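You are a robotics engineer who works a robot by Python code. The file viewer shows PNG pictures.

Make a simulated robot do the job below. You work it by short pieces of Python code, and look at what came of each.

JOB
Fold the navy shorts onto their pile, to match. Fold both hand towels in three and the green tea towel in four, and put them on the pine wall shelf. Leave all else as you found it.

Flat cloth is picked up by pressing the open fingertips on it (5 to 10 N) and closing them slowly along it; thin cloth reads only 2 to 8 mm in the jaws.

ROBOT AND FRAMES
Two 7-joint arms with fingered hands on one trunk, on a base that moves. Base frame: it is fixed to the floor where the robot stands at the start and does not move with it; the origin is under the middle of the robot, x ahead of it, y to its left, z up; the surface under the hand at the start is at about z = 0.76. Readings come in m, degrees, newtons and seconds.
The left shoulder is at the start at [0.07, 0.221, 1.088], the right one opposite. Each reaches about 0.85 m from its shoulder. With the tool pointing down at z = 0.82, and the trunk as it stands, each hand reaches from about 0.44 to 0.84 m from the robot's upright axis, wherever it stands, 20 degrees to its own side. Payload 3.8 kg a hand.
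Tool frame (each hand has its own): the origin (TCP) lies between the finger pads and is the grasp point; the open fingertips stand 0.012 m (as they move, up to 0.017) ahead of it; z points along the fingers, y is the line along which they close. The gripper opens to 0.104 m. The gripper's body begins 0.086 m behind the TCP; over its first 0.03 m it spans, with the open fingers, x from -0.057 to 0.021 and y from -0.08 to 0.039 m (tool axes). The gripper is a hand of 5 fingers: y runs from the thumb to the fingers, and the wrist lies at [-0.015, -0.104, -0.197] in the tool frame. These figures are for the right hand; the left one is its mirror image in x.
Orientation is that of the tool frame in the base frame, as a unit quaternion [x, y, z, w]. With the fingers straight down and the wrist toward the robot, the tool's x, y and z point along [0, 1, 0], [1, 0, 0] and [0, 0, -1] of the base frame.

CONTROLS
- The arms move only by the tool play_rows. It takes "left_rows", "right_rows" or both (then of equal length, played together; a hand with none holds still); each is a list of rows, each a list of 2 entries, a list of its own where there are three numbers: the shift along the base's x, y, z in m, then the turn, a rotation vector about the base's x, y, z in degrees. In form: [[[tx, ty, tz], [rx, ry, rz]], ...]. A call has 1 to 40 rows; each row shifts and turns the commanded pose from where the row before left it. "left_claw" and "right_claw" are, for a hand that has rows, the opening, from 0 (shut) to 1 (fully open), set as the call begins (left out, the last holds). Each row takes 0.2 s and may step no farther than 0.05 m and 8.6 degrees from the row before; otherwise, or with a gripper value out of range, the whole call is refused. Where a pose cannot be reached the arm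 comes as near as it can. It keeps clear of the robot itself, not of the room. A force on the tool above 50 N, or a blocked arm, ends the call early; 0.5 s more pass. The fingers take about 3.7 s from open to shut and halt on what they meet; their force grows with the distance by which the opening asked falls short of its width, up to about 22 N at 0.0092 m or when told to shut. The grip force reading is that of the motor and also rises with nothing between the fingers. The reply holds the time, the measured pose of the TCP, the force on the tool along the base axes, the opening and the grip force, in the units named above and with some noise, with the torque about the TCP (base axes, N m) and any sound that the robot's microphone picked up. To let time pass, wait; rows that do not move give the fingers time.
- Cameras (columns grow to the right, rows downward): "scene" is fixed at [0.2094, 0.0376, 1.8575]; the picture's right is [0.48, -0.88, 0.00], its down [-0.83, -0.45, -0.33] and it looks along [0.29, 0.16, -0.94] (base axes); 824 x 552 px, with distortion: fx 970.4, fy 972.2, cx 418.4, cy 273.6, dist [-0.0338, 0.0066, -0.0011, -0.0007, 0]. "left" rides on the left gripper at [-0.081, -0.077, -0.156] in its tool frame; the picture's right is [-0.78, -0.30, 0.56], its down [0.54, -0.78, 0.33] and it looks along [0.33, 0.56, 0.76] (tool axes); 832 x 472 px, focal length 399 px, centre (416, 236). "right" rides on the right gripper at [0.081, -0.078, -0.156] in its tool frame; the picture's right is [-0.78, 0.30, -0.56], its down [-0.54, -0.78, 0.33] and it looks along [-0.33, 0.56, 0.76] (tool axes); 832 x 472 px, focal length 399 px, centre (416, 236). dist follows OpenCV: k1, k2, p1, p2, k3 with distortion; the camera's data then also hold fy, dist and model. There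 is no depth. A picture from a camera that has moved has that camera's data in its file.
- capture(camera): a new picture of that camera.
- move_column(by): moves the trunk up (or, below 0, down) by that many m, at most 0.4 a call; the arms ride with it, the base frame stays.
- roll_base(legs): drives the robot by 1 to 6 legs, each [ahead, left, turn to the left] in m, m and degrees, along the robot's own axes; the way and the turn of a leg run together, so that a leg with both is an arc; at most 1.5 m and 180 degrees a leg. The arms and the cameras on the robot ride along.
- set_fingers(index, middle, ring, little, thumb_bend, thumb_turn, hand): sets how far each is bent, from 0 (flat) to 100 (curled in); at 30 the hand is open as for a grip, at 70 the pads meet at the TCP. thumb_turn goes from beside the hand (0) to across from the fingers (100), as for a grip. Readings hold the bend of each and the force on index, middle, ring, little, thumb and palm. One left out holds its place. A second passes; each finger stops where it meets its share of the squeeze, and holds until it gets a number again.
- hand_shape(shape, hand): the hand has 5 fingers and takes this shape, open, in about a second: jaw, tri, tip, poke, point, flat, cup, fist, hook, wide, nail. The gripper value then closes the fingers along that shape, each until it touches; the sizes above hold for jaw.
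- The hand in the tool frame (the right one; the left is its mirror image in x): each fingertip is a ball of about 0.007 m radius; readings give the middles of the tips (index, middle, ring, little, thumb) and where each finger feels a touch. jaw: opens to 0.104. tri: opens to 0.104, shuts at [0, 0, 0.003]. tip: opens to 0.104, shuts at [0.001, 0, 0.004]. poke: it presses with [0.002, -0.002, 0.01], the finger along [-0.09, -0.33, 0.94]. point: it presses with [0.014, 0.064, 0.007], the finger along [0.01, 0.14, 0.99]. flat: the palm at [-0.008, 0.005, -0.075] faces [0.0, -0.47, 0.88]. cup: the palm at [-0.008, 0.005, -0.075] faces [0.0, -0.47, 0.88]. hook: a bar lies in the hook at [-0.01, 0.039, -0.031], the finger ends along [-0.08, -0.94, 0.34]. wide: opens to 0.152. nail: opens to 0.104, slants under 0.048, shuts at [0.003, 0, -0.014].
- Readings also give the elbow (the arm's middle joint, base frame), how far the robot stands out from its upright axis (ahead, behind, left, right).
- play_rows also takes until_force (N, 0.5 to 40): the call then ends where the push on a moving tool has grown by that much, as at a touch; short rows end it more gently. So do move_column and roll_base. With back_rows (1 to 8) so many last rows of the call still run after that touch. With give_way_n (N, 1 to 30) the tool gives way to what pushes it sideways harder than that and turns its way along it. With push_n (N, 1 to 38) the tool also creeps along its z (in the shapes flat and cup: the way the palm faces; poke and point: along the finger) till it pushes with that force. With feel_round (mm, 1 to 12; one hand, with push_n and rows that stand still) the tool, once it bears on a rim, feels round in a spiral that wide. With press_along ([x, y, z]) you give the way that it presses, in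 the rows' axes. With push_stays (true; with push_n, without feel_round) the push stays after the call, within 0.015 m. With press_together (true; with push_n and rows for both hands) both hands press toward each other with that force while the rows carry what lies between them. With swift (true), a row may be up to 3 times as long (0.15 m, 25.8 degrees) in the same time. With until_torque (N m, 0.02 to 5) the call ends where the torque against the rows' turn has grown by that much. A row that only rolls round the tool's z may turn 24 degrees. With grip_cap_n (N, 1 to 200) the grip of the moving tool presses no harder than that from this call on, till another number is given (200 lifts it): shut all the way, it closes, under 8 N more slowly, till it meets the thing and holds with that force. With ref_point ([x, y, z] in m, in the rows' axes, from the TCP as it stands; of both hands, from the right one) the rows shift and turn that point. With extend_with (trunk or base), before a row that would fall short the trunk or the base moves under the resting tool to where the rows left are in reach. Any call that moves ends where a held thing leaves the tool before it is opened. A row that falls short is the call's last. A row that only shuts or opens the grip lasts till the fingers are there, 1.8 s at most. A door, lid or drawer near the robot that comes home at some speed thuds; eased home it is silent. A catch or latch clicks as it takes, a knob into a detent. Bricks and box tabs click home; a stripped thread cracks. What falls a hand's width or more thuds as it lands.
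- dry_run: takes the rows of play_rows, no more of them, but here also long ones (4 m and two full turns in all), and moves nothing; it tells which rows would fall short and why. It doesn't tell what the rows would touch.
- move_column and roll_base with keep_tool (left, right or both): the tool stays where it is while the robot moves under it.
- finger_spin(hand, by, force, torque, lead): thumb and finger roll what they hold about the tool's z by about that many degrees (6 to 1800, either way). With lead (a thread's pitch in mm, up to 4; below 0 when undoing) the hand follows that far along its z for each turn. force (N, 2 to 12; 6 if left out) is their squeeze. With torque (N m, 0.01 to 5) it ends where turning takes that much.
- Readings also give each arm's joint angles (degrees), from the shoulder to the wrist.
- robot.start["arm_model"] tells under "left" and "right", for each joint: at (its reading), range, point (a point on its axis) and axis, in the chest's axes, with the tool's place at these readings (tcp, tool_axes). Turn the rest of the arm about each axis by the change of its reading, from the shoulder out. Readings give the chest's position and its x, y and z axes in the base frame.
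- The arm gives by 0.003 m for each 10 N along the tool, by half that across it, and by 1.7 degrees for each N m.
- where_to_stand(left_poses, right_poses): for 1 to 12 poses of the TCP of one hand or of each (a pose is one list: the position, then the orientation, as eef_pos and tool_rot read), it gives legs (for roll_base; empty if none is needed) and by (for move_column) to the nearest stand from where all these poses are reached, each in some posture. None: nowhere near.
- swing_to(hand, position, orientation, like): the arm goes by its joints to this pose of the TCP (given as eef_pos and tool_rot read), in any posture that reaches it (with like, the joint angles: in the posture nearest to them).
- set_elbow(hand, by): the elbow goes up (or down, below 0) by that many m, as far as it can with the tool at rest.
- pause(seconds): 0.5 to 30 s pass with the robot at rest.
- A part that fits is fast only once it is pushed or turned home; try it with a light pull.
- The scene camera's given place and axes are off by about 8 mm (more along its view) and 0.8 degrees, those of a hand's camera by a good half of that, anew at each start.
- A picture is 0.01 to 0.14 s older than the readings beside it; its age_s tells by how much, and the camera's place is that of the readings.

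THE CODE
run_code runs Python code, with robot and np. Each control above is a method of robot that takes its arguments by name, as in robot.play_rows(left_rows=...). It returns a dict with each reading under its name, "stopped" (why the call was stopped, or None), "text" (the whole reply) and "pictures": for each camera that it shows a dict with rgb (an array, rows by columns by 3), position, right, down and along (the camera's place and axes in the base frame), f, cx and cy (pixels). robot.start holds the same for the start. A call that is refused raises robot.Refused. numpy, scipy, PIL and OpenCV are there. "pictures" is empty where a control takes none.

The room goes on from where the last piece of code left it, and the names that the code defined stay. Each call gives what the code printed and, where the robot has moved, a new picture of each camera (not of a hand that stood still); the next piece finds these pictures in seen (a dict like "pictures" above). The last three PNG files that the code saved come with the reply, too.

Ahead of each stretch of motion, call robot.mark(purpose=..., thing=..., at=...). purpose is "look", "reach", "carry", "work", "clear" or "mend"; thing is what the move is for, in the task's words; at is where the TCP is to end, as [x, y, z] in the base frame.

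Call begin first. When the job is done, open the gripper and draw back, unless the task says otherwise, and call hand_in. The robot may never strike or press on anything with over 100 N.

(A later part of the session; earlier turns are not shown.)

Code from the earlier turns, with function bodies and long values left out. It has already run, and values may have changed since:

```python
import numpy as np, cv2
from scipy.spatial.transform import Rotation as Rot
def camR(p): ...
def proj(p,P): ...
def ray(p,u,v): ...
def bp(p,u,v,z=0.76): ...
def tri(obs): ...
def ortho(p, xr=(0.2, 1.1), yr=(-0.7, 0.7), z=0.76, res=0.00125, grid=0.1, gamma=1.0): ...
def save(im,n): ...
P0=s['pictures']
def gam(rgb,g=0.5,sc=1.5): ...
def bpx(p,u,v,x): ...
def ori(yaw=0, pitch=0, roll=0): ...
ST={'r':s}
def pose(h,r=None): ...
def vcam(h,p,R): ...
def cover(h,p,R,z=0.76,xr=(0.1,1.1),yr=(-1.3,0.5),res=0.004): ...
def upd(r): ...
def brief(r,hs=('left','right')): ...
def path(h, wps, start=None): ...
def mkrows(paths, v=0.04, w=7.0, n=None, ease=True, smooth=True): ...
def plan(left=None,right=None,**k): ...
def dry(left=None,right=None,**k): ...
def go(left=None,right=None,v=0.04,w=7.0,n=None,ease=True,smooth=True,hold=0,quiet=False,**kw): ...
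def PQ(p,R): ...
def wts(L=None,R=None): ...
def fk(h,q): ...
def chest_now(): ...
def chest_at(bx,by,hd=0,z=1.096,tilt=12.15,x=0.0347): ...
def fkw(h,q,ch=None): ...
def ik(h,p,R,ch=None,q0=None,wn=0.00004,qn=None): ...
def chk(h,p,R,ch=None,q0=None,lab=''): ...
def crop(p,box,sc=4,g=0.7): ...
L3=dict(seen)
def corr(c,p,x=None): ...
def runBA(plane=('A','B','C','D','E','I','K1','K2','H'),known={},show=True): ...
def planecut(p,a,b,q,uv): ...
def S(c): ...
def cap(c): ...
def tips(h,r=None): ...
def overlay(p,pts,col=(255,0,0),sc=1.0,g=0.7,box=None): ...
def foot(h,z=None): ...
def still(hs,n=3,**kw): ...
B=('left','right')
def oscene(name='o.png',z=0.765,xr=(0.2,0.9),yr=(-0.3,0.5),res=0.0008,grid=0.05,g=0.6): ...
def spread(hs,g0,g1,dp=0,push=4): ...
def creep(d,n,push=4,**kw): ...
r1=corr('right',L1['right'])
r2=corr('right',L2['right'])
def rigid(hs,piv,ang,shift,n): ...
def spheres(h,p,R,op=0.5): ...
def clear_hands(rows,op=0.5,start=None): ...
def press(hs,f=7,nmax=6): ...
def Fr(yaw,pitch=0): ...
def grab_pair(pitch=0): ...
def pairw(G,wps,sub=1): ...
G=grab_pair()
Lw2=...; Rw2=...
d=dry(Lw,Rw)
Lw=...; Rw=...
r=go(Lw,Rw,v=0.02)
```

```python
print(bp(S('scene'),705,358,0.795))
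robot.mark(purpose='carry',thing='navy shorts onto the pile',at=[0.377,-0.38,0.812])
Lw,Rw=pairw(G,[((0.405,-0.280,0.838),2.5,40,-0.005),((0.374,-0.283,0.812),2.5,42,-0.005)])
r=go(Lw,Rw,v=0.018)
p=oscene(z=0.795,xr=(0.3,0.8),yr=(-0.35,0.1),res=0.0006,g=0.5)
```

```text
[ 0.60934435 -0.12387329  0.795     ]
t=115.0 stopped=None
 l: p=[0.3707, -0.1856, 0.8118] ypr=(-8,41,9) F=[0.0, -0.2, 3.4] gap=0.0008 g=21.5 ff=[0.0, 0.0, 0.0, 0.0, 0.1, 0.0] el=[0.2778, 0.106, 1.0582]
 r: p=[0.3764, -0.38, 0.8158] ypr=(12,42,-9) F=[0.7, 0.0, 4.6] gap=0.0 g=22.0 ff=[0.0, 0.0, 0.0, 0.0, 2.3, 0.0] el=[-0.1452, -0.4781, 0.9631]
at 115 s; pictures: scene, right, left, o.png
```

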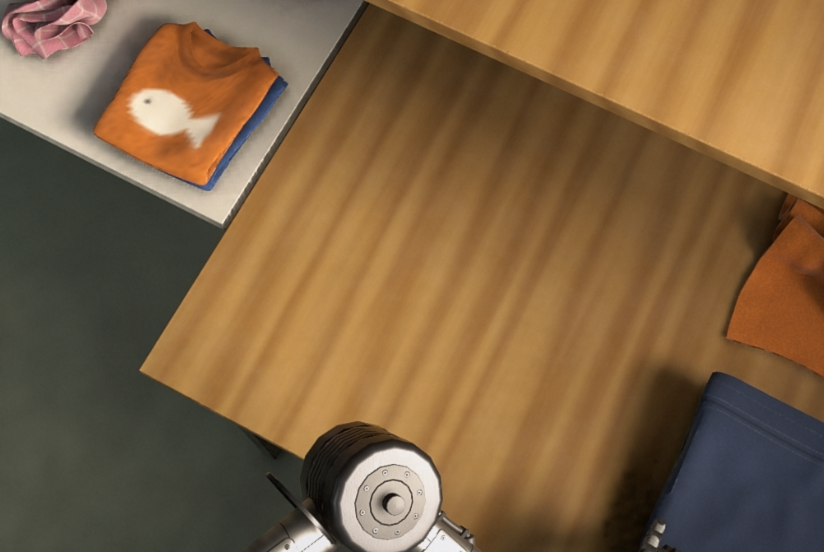

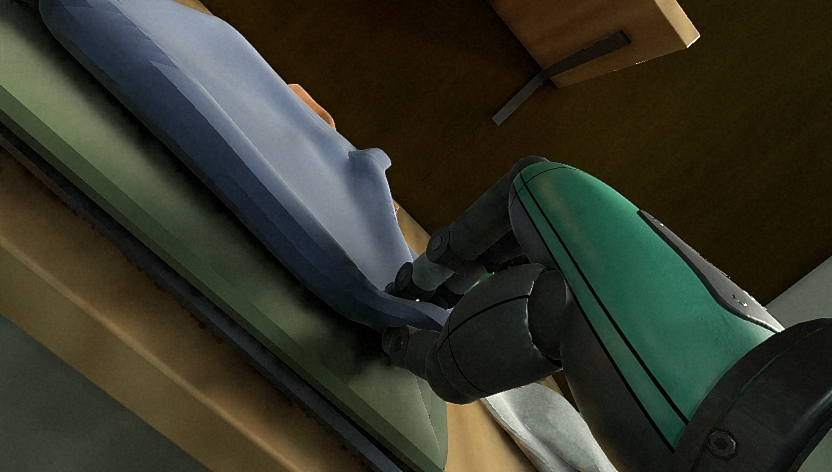

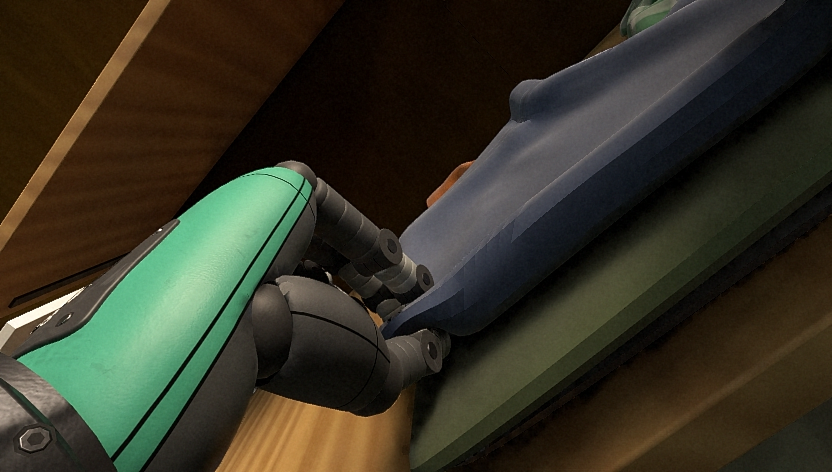

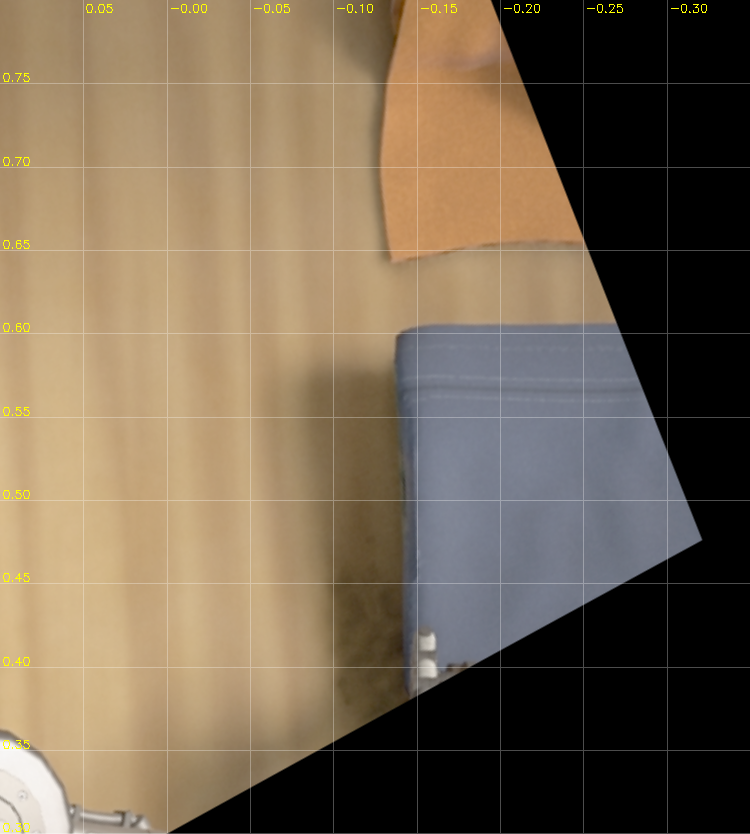

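```python
robot.mark(purpose='clear',thing='navy shorts',at=[0.30,-0.38,0.90])
def rel(h,d,R=None): return (pose(h)[0]+np.array(d),R)
r=go([rel('left',(0.006,0,0.016))],[rel('right',(0.006,0,0.016))],n=5,ease=False,left_claw=0.35,right_claw=0.35)
r=go([rel('left',(-0.06,0,0.008)),((0.30,-0.17,0.93),ori(-8,15))],[rel('right',(-0.06,0,0.008)),((0.31,-0.39,0.93),ori(8,15))],v=0.025)
for h in B: save(ortho(cap(h),xr=(0.25,0.95),yr=(-0.7,0.05),z=0.803,res=0.0007,gamma=0.6,grid=0.05),h+'.png')
```

```text
t=117.9 stopped=None
 l: p=[0.3768, -0.1852, 0.8262] ypr=(-8,41,9) F=[-0.1, -0.3, 0.1] gap=0.0374 g=0.0 ff=[0.0, 0.1, 0.0, 0.0, 0.0, 0.0] el=[0.2819, 0.1121, 1.0669]
 r: p=[0.3826, -0.3789, 0.8287] ypr=(12,41,-9) F=[-0.1, -0.2, -0.3] gap=0.0369 g=0.1 ff=[0.0, 0.1, 0.0, 0.0, 0.1, 0.0] el=[-0.139, -0.4841, 0.9749]
t=120.1 stopped=None
 l: p=[0.2996, -0.1699, 0.9301] ypr=(-8,15,-0) F=[-0.4, 0.3, 0.2] gap=0.0374 g=0.0 ff=[0.0, 0.1, 0.0, 0.0, 0.0, 0.0] el=[0.2959, 0.163, 1.0909]
 r: p=[0.3097, -0.3904, 0.9303] ypr=(8,15,0) F=[-0.4, -0.3, -0.3] gap=0.0369 g=0.0 ff=[0.0, 0.1, 0.0, 0.0, 0.1, 0.0] el=[-0.159, -0.5041, 1.0848]
at 120 s; pictures: scene, right, left, left.png, right.png
```

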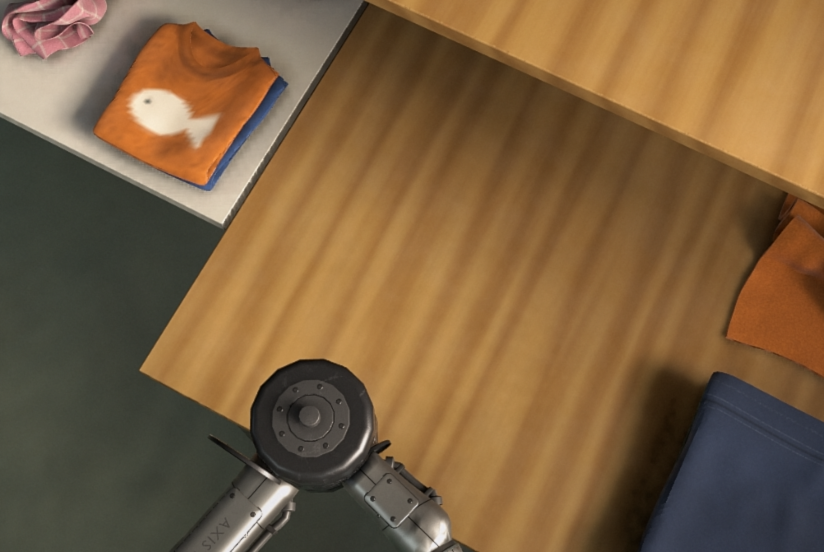

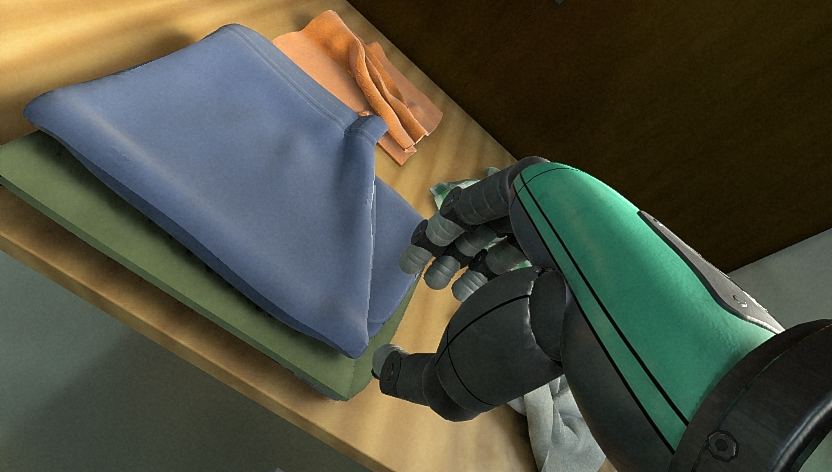

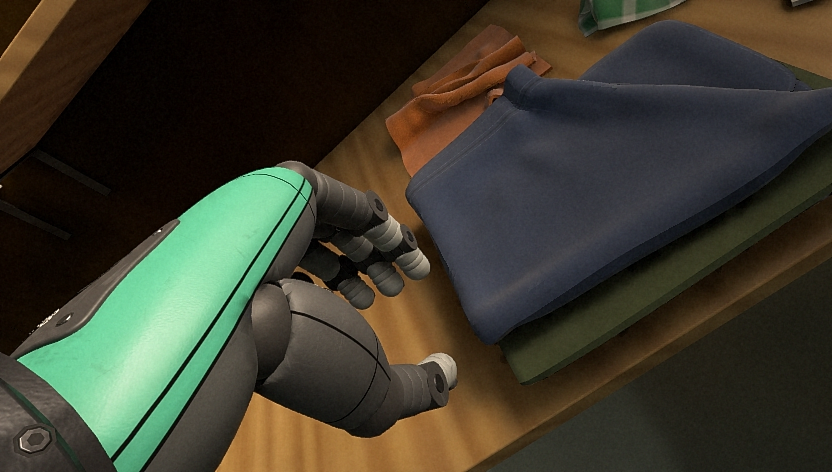

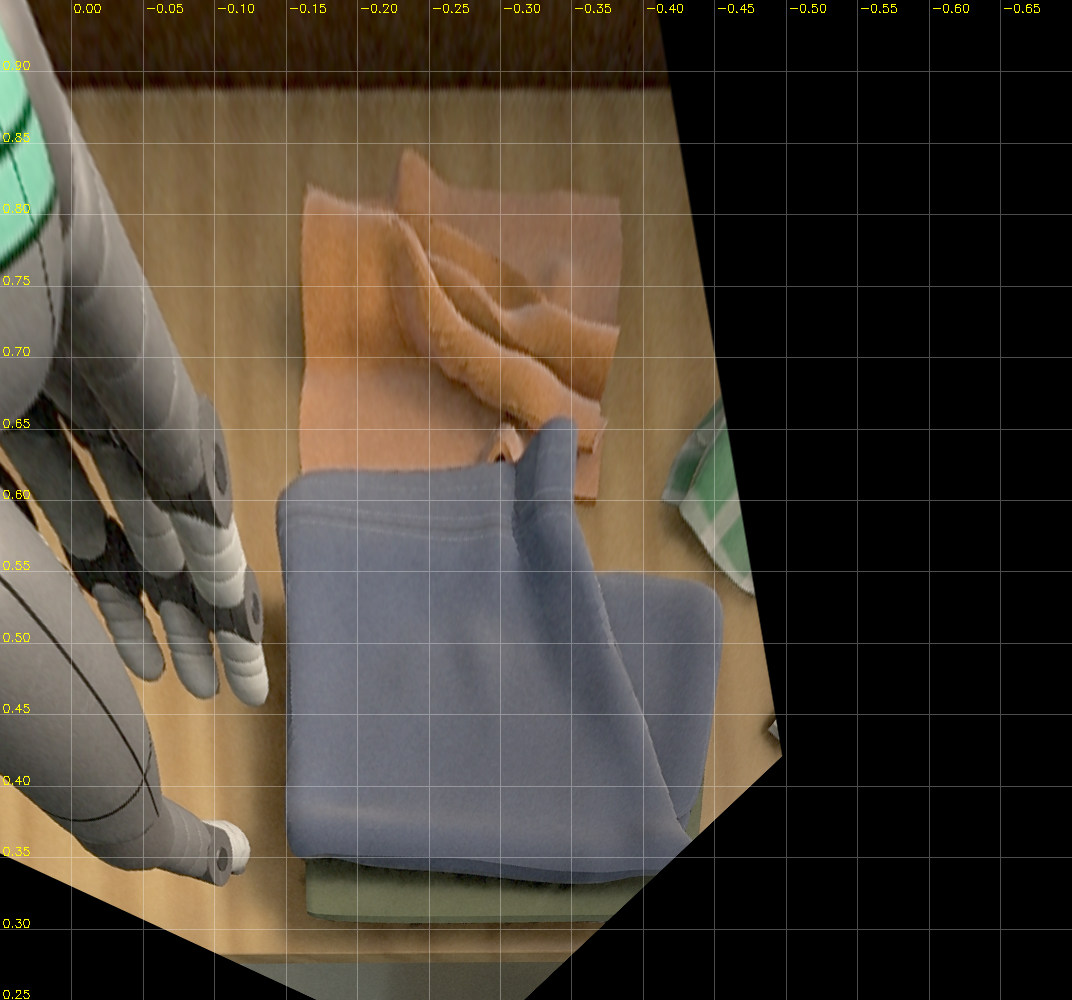

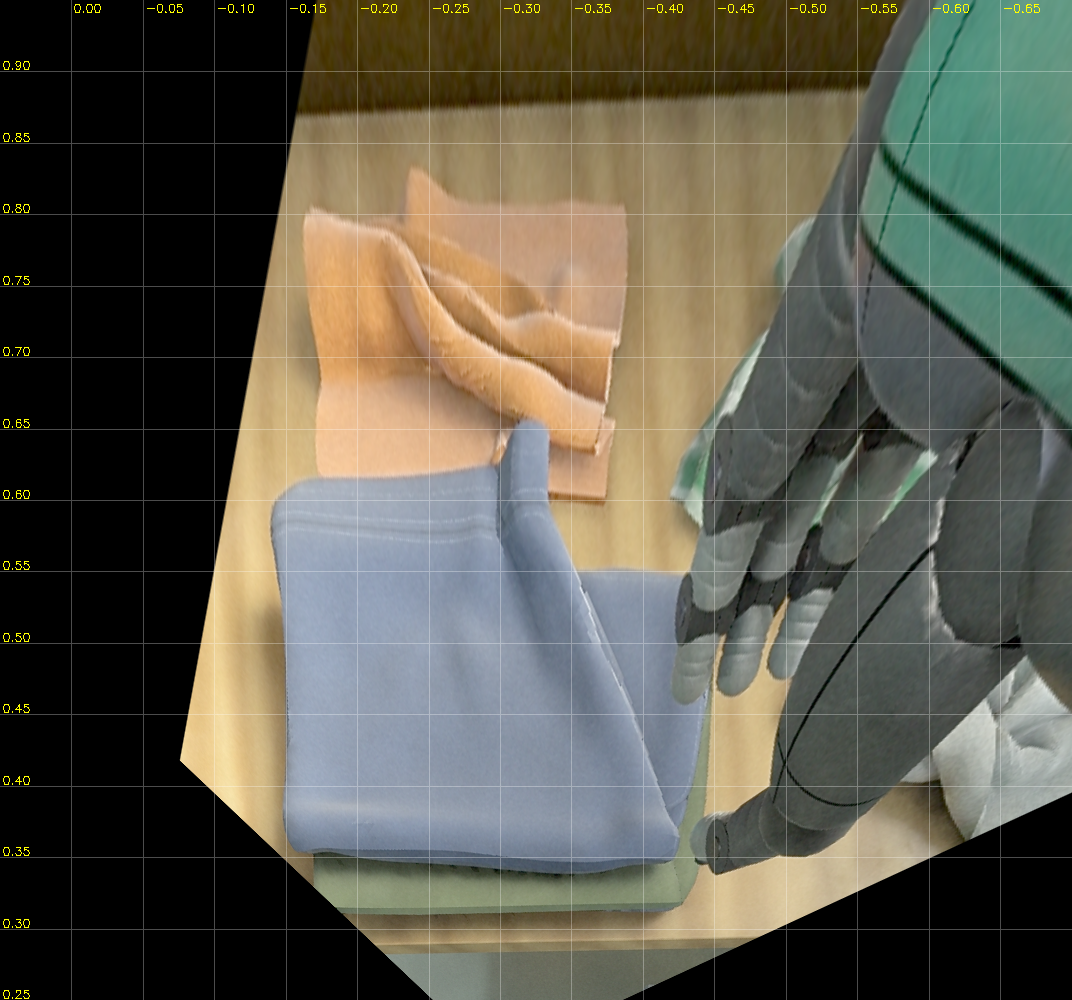

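```python
r4=cap('right'); l4=cap('left'); r0=corr('right',P0['right'])
save(crop(r1,(0,0,260,190),5,0.6),'a.png')
save(np.hstack([crop(r4,(260,0,460,180),4,0.7),crop(l4,(370,10,570,190),4,0.5)]),'b.png')
print('waist bump',tri([(r4,376,116),(l4,519,66)]))
print('fold left',tri([(r4,24,110),(l4,488,342)]))
```

```text
waist bump (array([ 0.51155227, -0.31652348,  0.87938924]), [array([-0.1,  0.1]), array([-0.1, -0.1])])
fold left (array([ 0.35267361, -0.15796293,  0.80726375]), [array([-2.5,  2.1]), array([-1.5, -2. ])])
at 120 s; pictures: a.png, b.png
```

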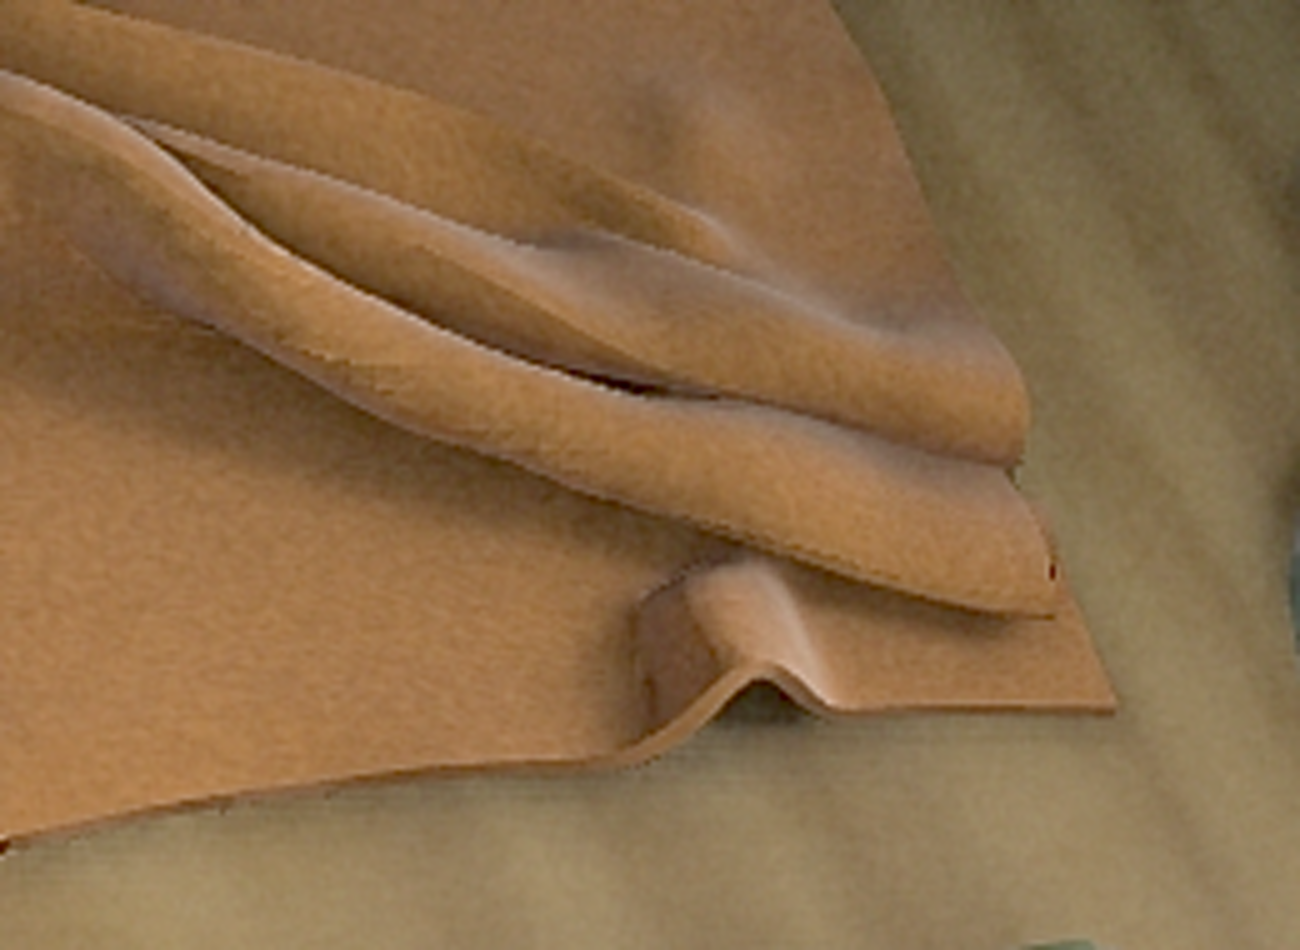

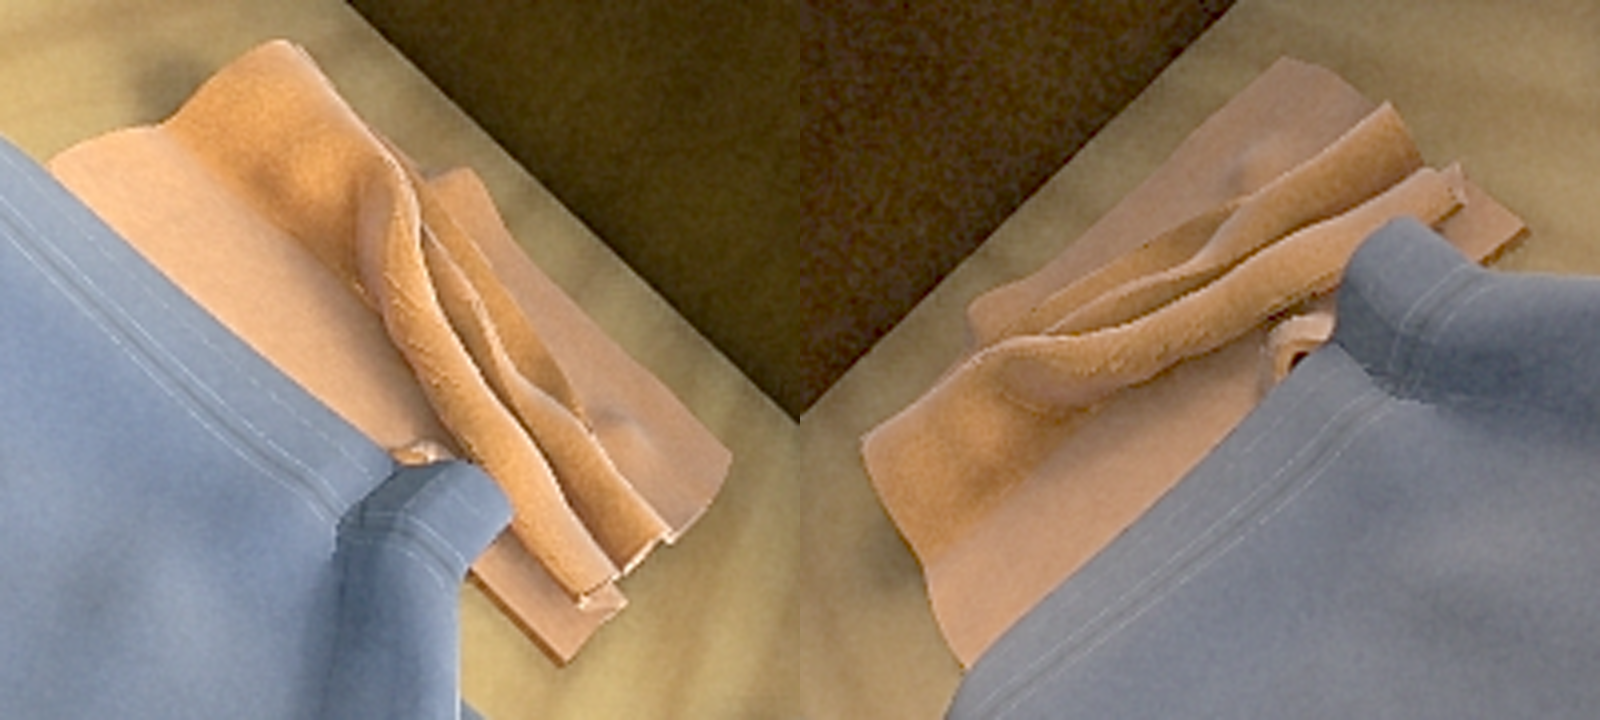

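```python
def base_to(x,y,hd,**kw):
    bx,by,h0=ST['r']['robot x, y, heading']; d=Rot.from_euler('z',-h0,degrees=True).apply([x-bx,y-by,0]); dh=hd-h0
    # a leg is an arc: undo the bend of the way
    t=np.radians(dh)
    if abs(t)>1e-3:
        Vm=np.array([[np.sin(t),-(1-np.cos(t))],[1-np.cos(t),np.sin(t)]])/t; d=np.linalg.solve(Vm,d[:2])
    r=upd(robot.roll_base(legs=[[float(d[0]),float(d[1]),float(dh)]],**kw)); brief(r); print('base',r['robot x, y, heading'],r['stands out']); return r
def dirv(yaw): return np.array([np.cos(np.radians(yaw)),np.sin(np.radians(yaw)),0])
K1=np.array([0.655,-0.140,0]); T1=K1+dirv(-40)*0.033
robot.mark(purpose='reach',thing='orange hand towel, near left corner',at=[float(T1[0]),float(T1[1]),0.775])
r=base_to(-0.005,0.03,-14.7)
Lw=[((0.58,-0.14,0.89),ori(-30,8)),((T1[0]-0.003,T1[1],0.81),ori(-38,0))]
clear_hands(plan(Lw),0.35); d=dry(Lw)
if 'every row' in d['text']:
    r=go(Lw)
    save(overlay(cap('left'),foot('left'),sc=1.5),'left.png')
    save(ortho(cap('left'),xr=(0.55,0.95),yr=(-0.45,0.0),z=0.765,res=0.0005,gamma=0.6,grid=0.05),'o.png')
```

```text
t=122.0 stopped=None
 l: p=[0.4113, -0.1583, 0.9292] ypr=(-8,15,0) F=[-0.1, -0.1, 0.4] gap=0.0374 g=0.0 ff=[0.0, 0.0, 0.0, 0.1, 0.0, 0.0] el=[0.407, 0.174, 1.091]
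 r: p=[0.4206, -0.3789, 0.9301] ypr=(8,15,-0) F=[0.2, -0.5, -0.5] gap=0.0369 g=0.1 ff=[0.1, 0.1, 0.0, 0.0, 0.1, 0.0] el=[-0.0492, -0.4919, 1.0851]
base [-0.0101, 0.0289, -15.0] [0.57, 0.37, 0.34, 0.58]
hand-hand min 0.043 (row 0), shelf min 0.069 (row 6)
9 rows: every row is in reach
left fingertips at the last pose, as now bent (base frame): [[0.693, -0.182, 0.807], [0.703, -0.168, 0.808], [0.714, -0.155, 0.811], [0.724, -0.145, 0.824], [0.656, -0.145, 0.808]]
t=124.3 stopped=None
 l: p=[0.6756, -0.1608, 0.8104] ypr=(-38,0,-0) F=[-0.3, 0.0, 0.7] gap=0.0374 g=0.1 ff=[0.0, 0.0, 0.1, 0.0, 0.0, 0.1] el=[0.403, 0.1761, 1.0399]
at 124 s; pictures: scene, right, left, left.png, o.png
```

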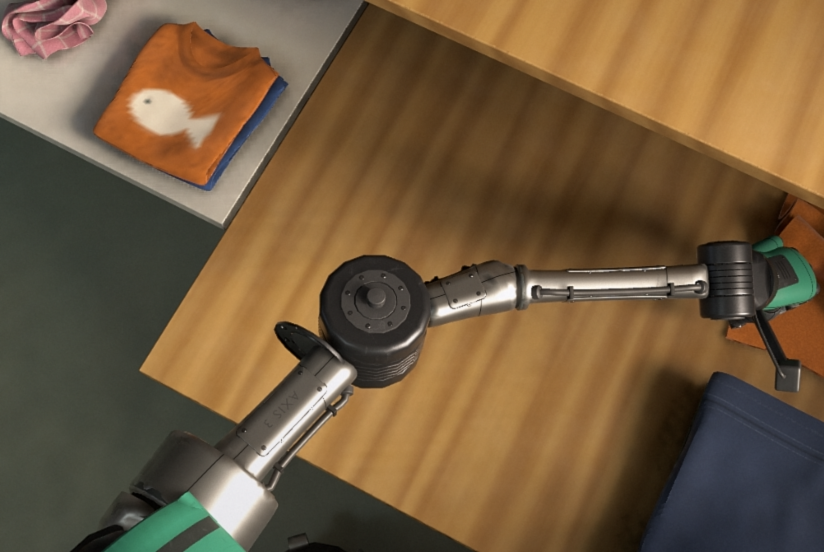

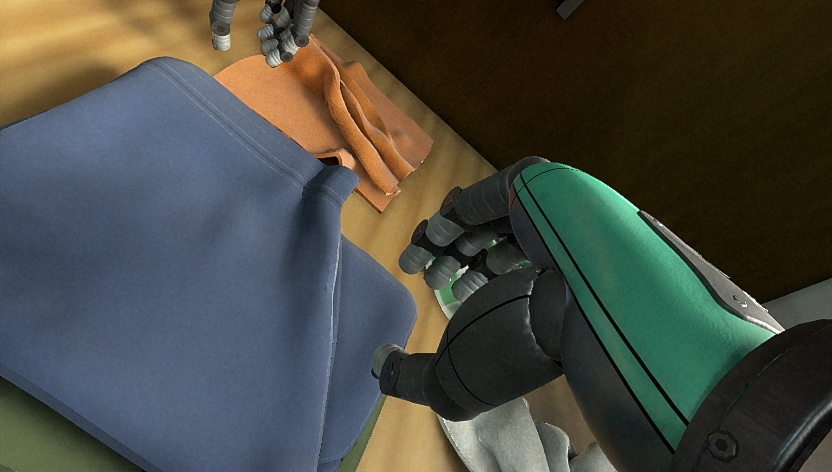

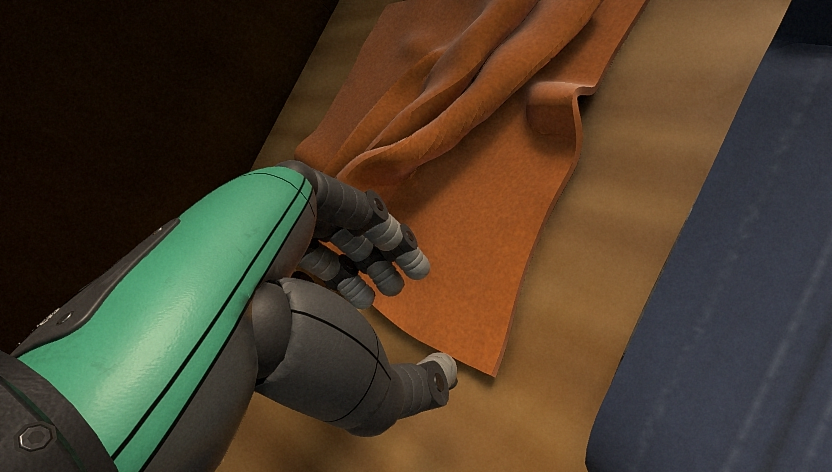

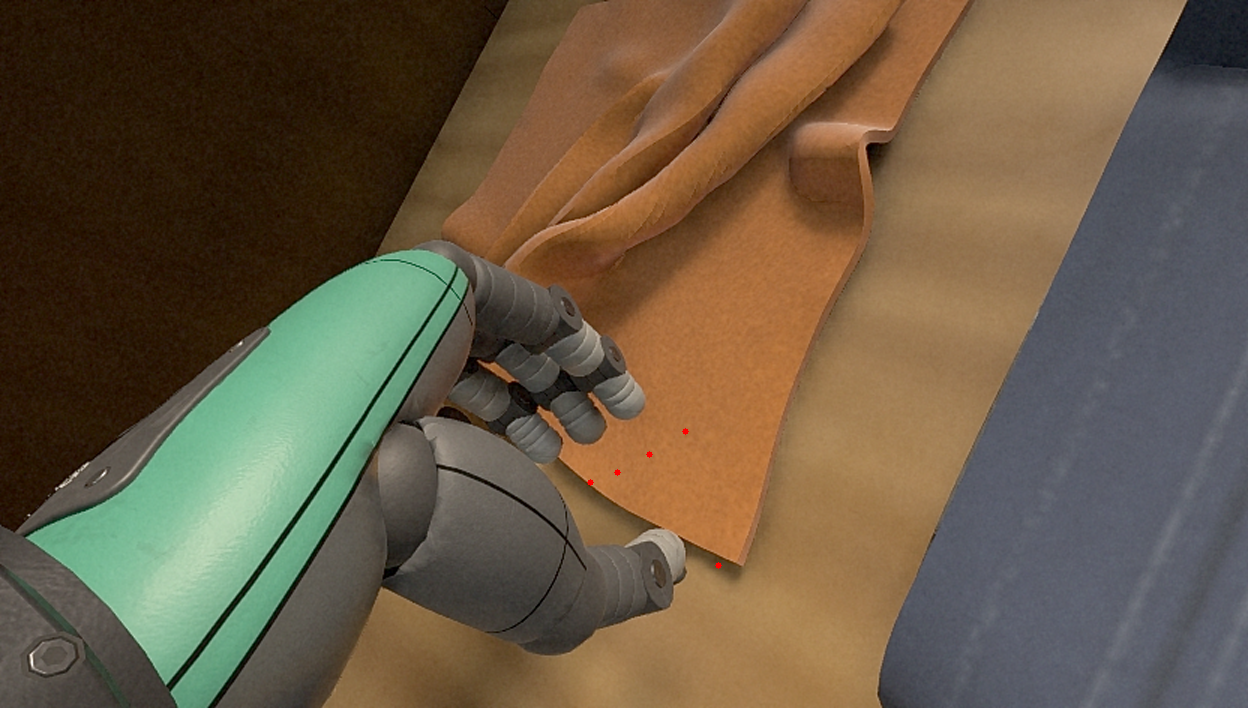

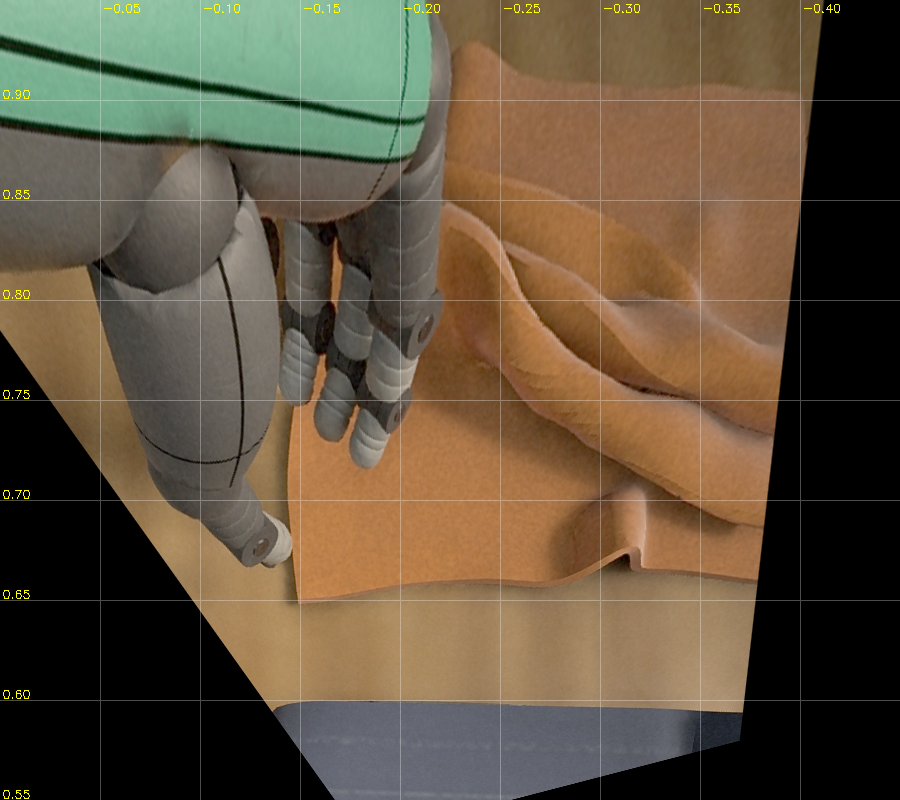

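```python
r=go([((0.6755,-0.170,0.778),ori(-38,0))],n=3)
r=press(['left'],7)
save(gam(cap('left')['rgb'],0.7,1),'a.png')
r=still(['left'],6,push_n=7,left_claw=0); print(r['left_fingertips'])
```

```text
t=125.2 stopped=None
 l: p=[0.6765, -0.1705, 0.7779] ypr=(-38,-0,-0) F=[-0.7, 0.2, 0.6] gap=0.0374 g=0.1 ff=[0.0, 0.0, 0.0, 0.0, 0.0, 0.0] el=[0.397, 0.1579, 1.0279]
t=126.5 stopped=None
 l: p=[0.6765, -0.1709, 0.7716] ypr=(-38,0,-0) F=[-0.6, 0.3, 7.1] gap=0.0369 g=0.0 ff=[0.1, 0.0, 0.0, 0.1, 0.1, 0.0] el=[0.396, 0.1559, 1.0249]
t=129.7 stopped=None
 l: p=[0.6763, -0.1714, 0.7714] ypr=(-38,0,0) F=[0.4, -1.0, 6.8] gap=0.0 g=22.1 ff=[0.0, 0.0, 0.0, 0.0, 0.1, 0.1] el=[0.3961, 0.1559, 1.024]
[[-0.0066, -0.0008, 0.0027], [0.0132, 0.002, 0.0033], [0.0277, -0.0005, 0.0002], [0.0428, 0.0007, -0.0124], [0.0028, 0.003, 0.0019]]
at 130 s; pictures: scene, left, a.png
```

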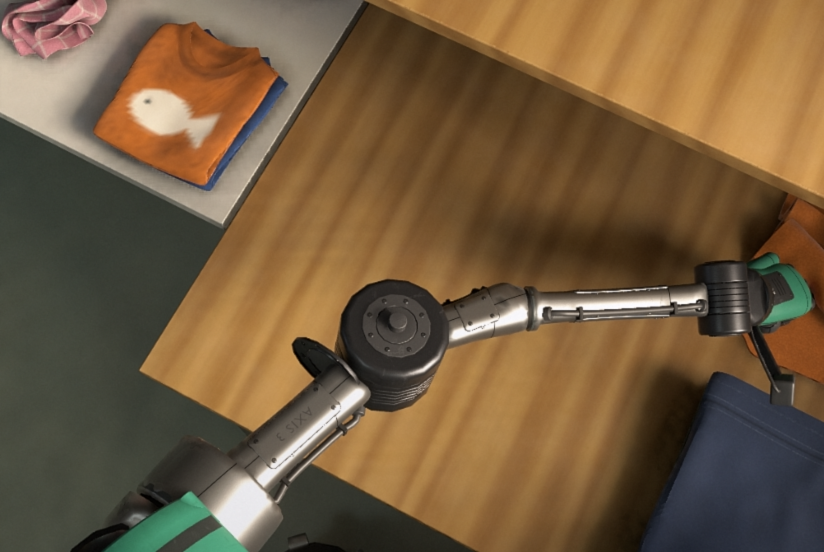

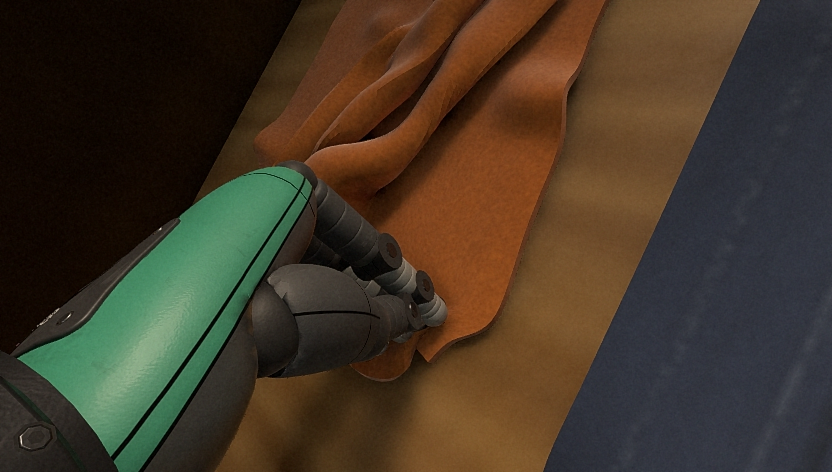

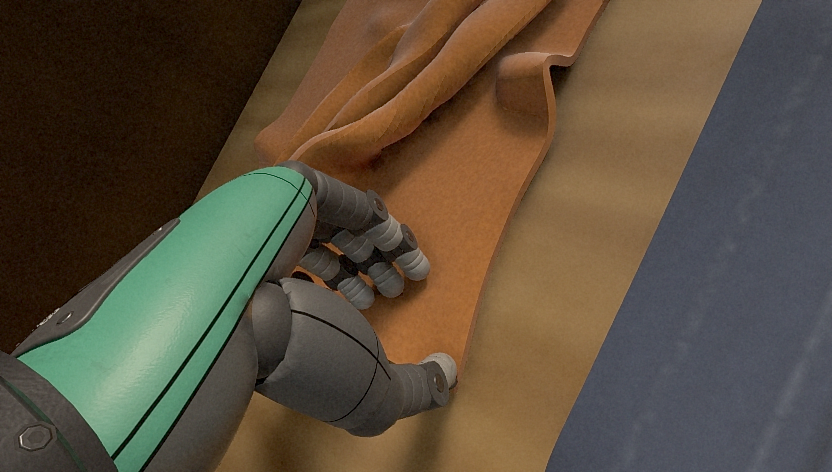

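```python
p=cap('left'); save(crop(p,(300,220,560,420),5,0.5),'a.png')
p=cap('right'); save(crop(p,(150,0,400,180),5,0.7),'b.png')
```

```text
at 130 s; pictures: a.png, b.png
```

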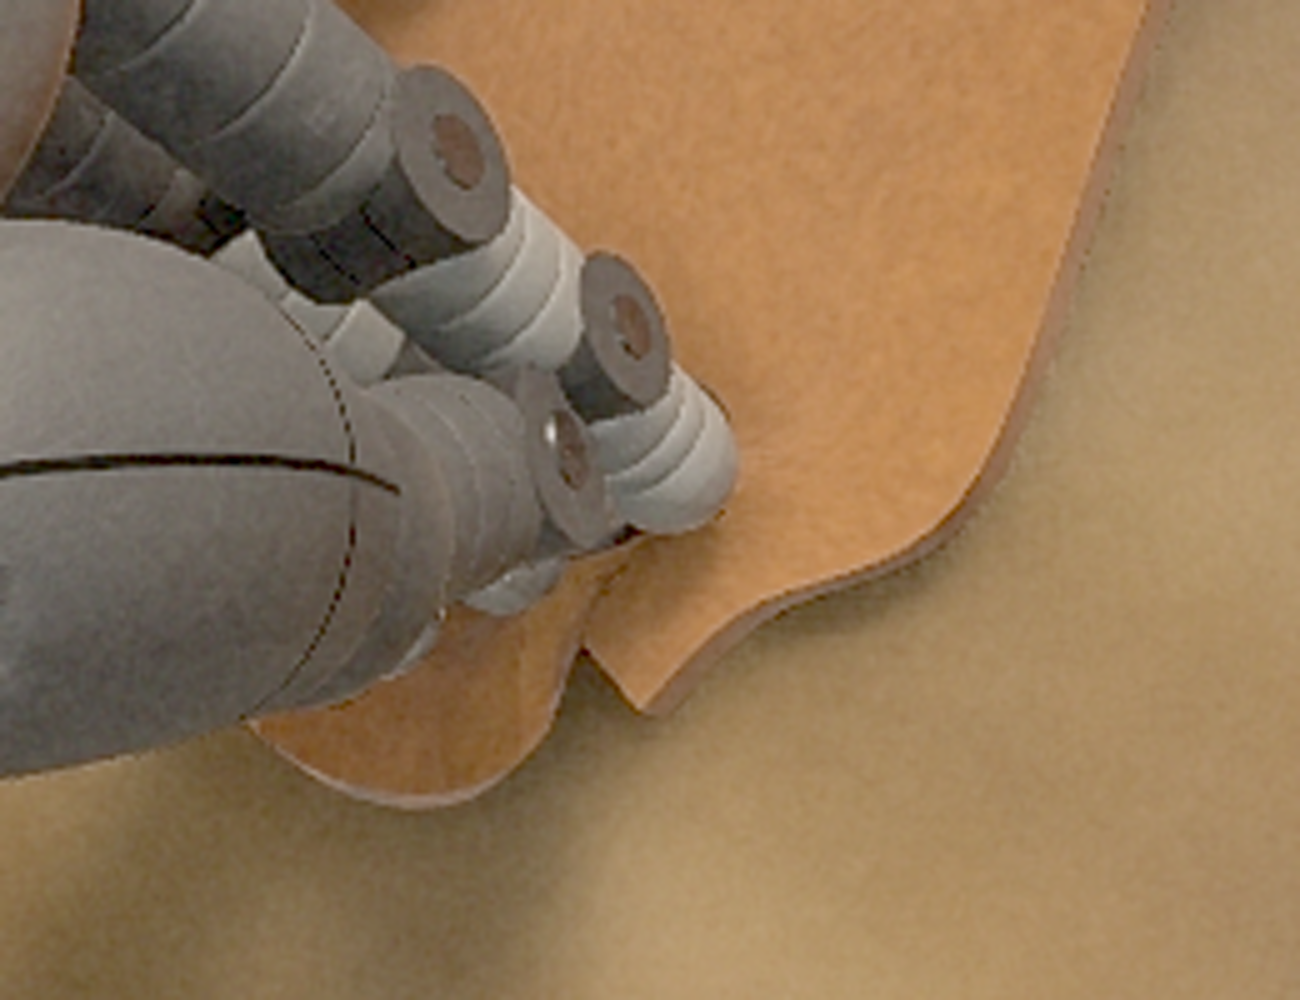

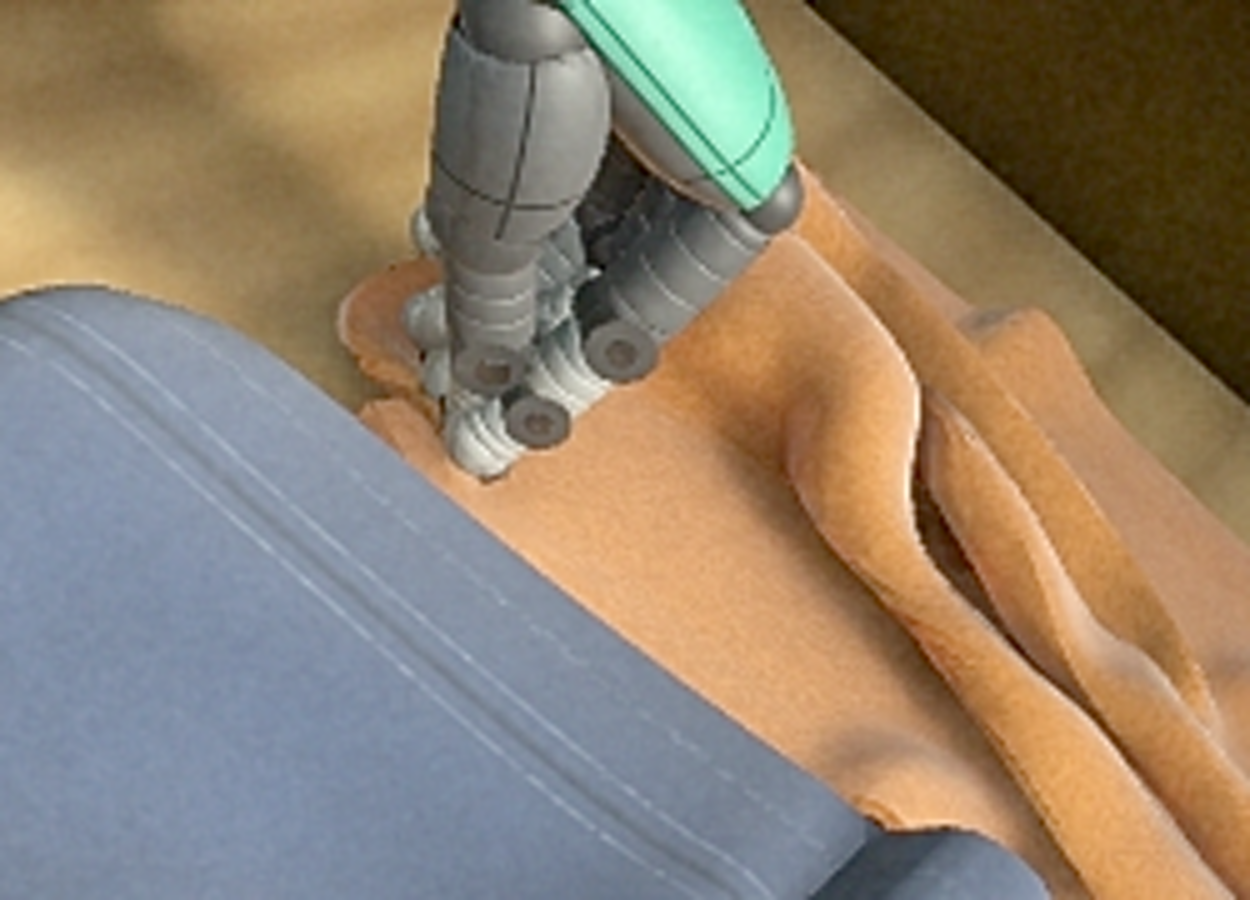

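```python
robot.mark(purpose='carry',thing='orange hand towel',at=[0.676,-0.165,0.81])
r=go([((0.675,-0.166,0.808),ori(-38,0))],n=4)
```

```text
t=131.0 stopped=None
 l: p=[0.6756, -0.1651, 0.8039] ypr=(-38,-0,0) F=[-0.4, 0.1, 0.5] gap=0.0 g=3.2 ff=[0.1, 0.0, 0.0, 0.0, 0.1, 0.0] el=[0.401, 0.1679, 1.039]
at 131 s; pictures: scene, left
```

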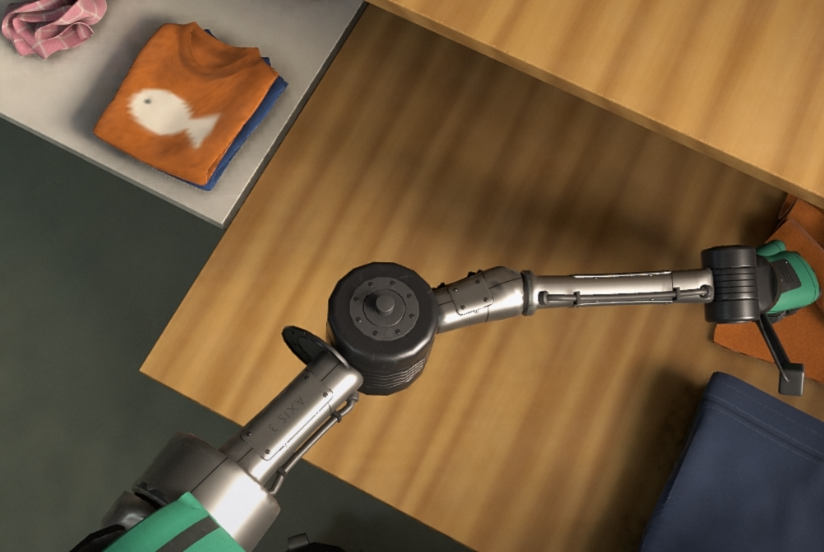

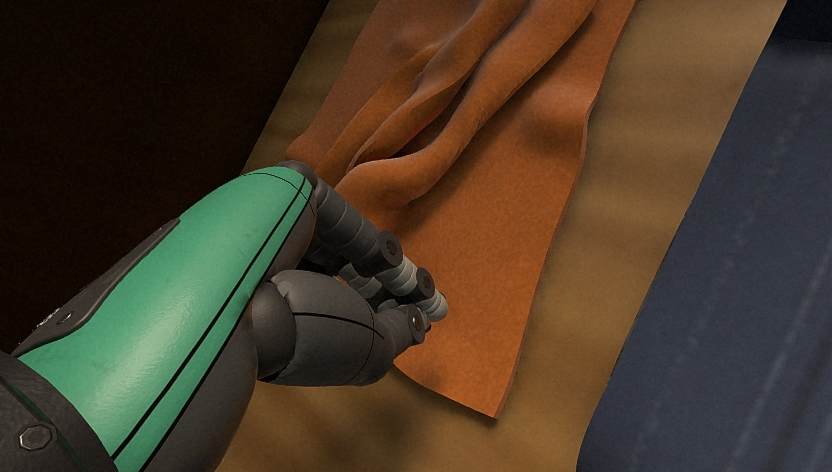

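```python
save(ortho(cap('left'),xr=(0.55,0.95),yr=(-0.45,0.0),z=0.765,res=0.0005,gamma=0.6,grid=0.05),'o.png')
p=cap('right'); save(crop(p,(150,0,480,240),4,0.7),'b.png')
```

```text
at 131 s; pictures: o.png, b.png
```

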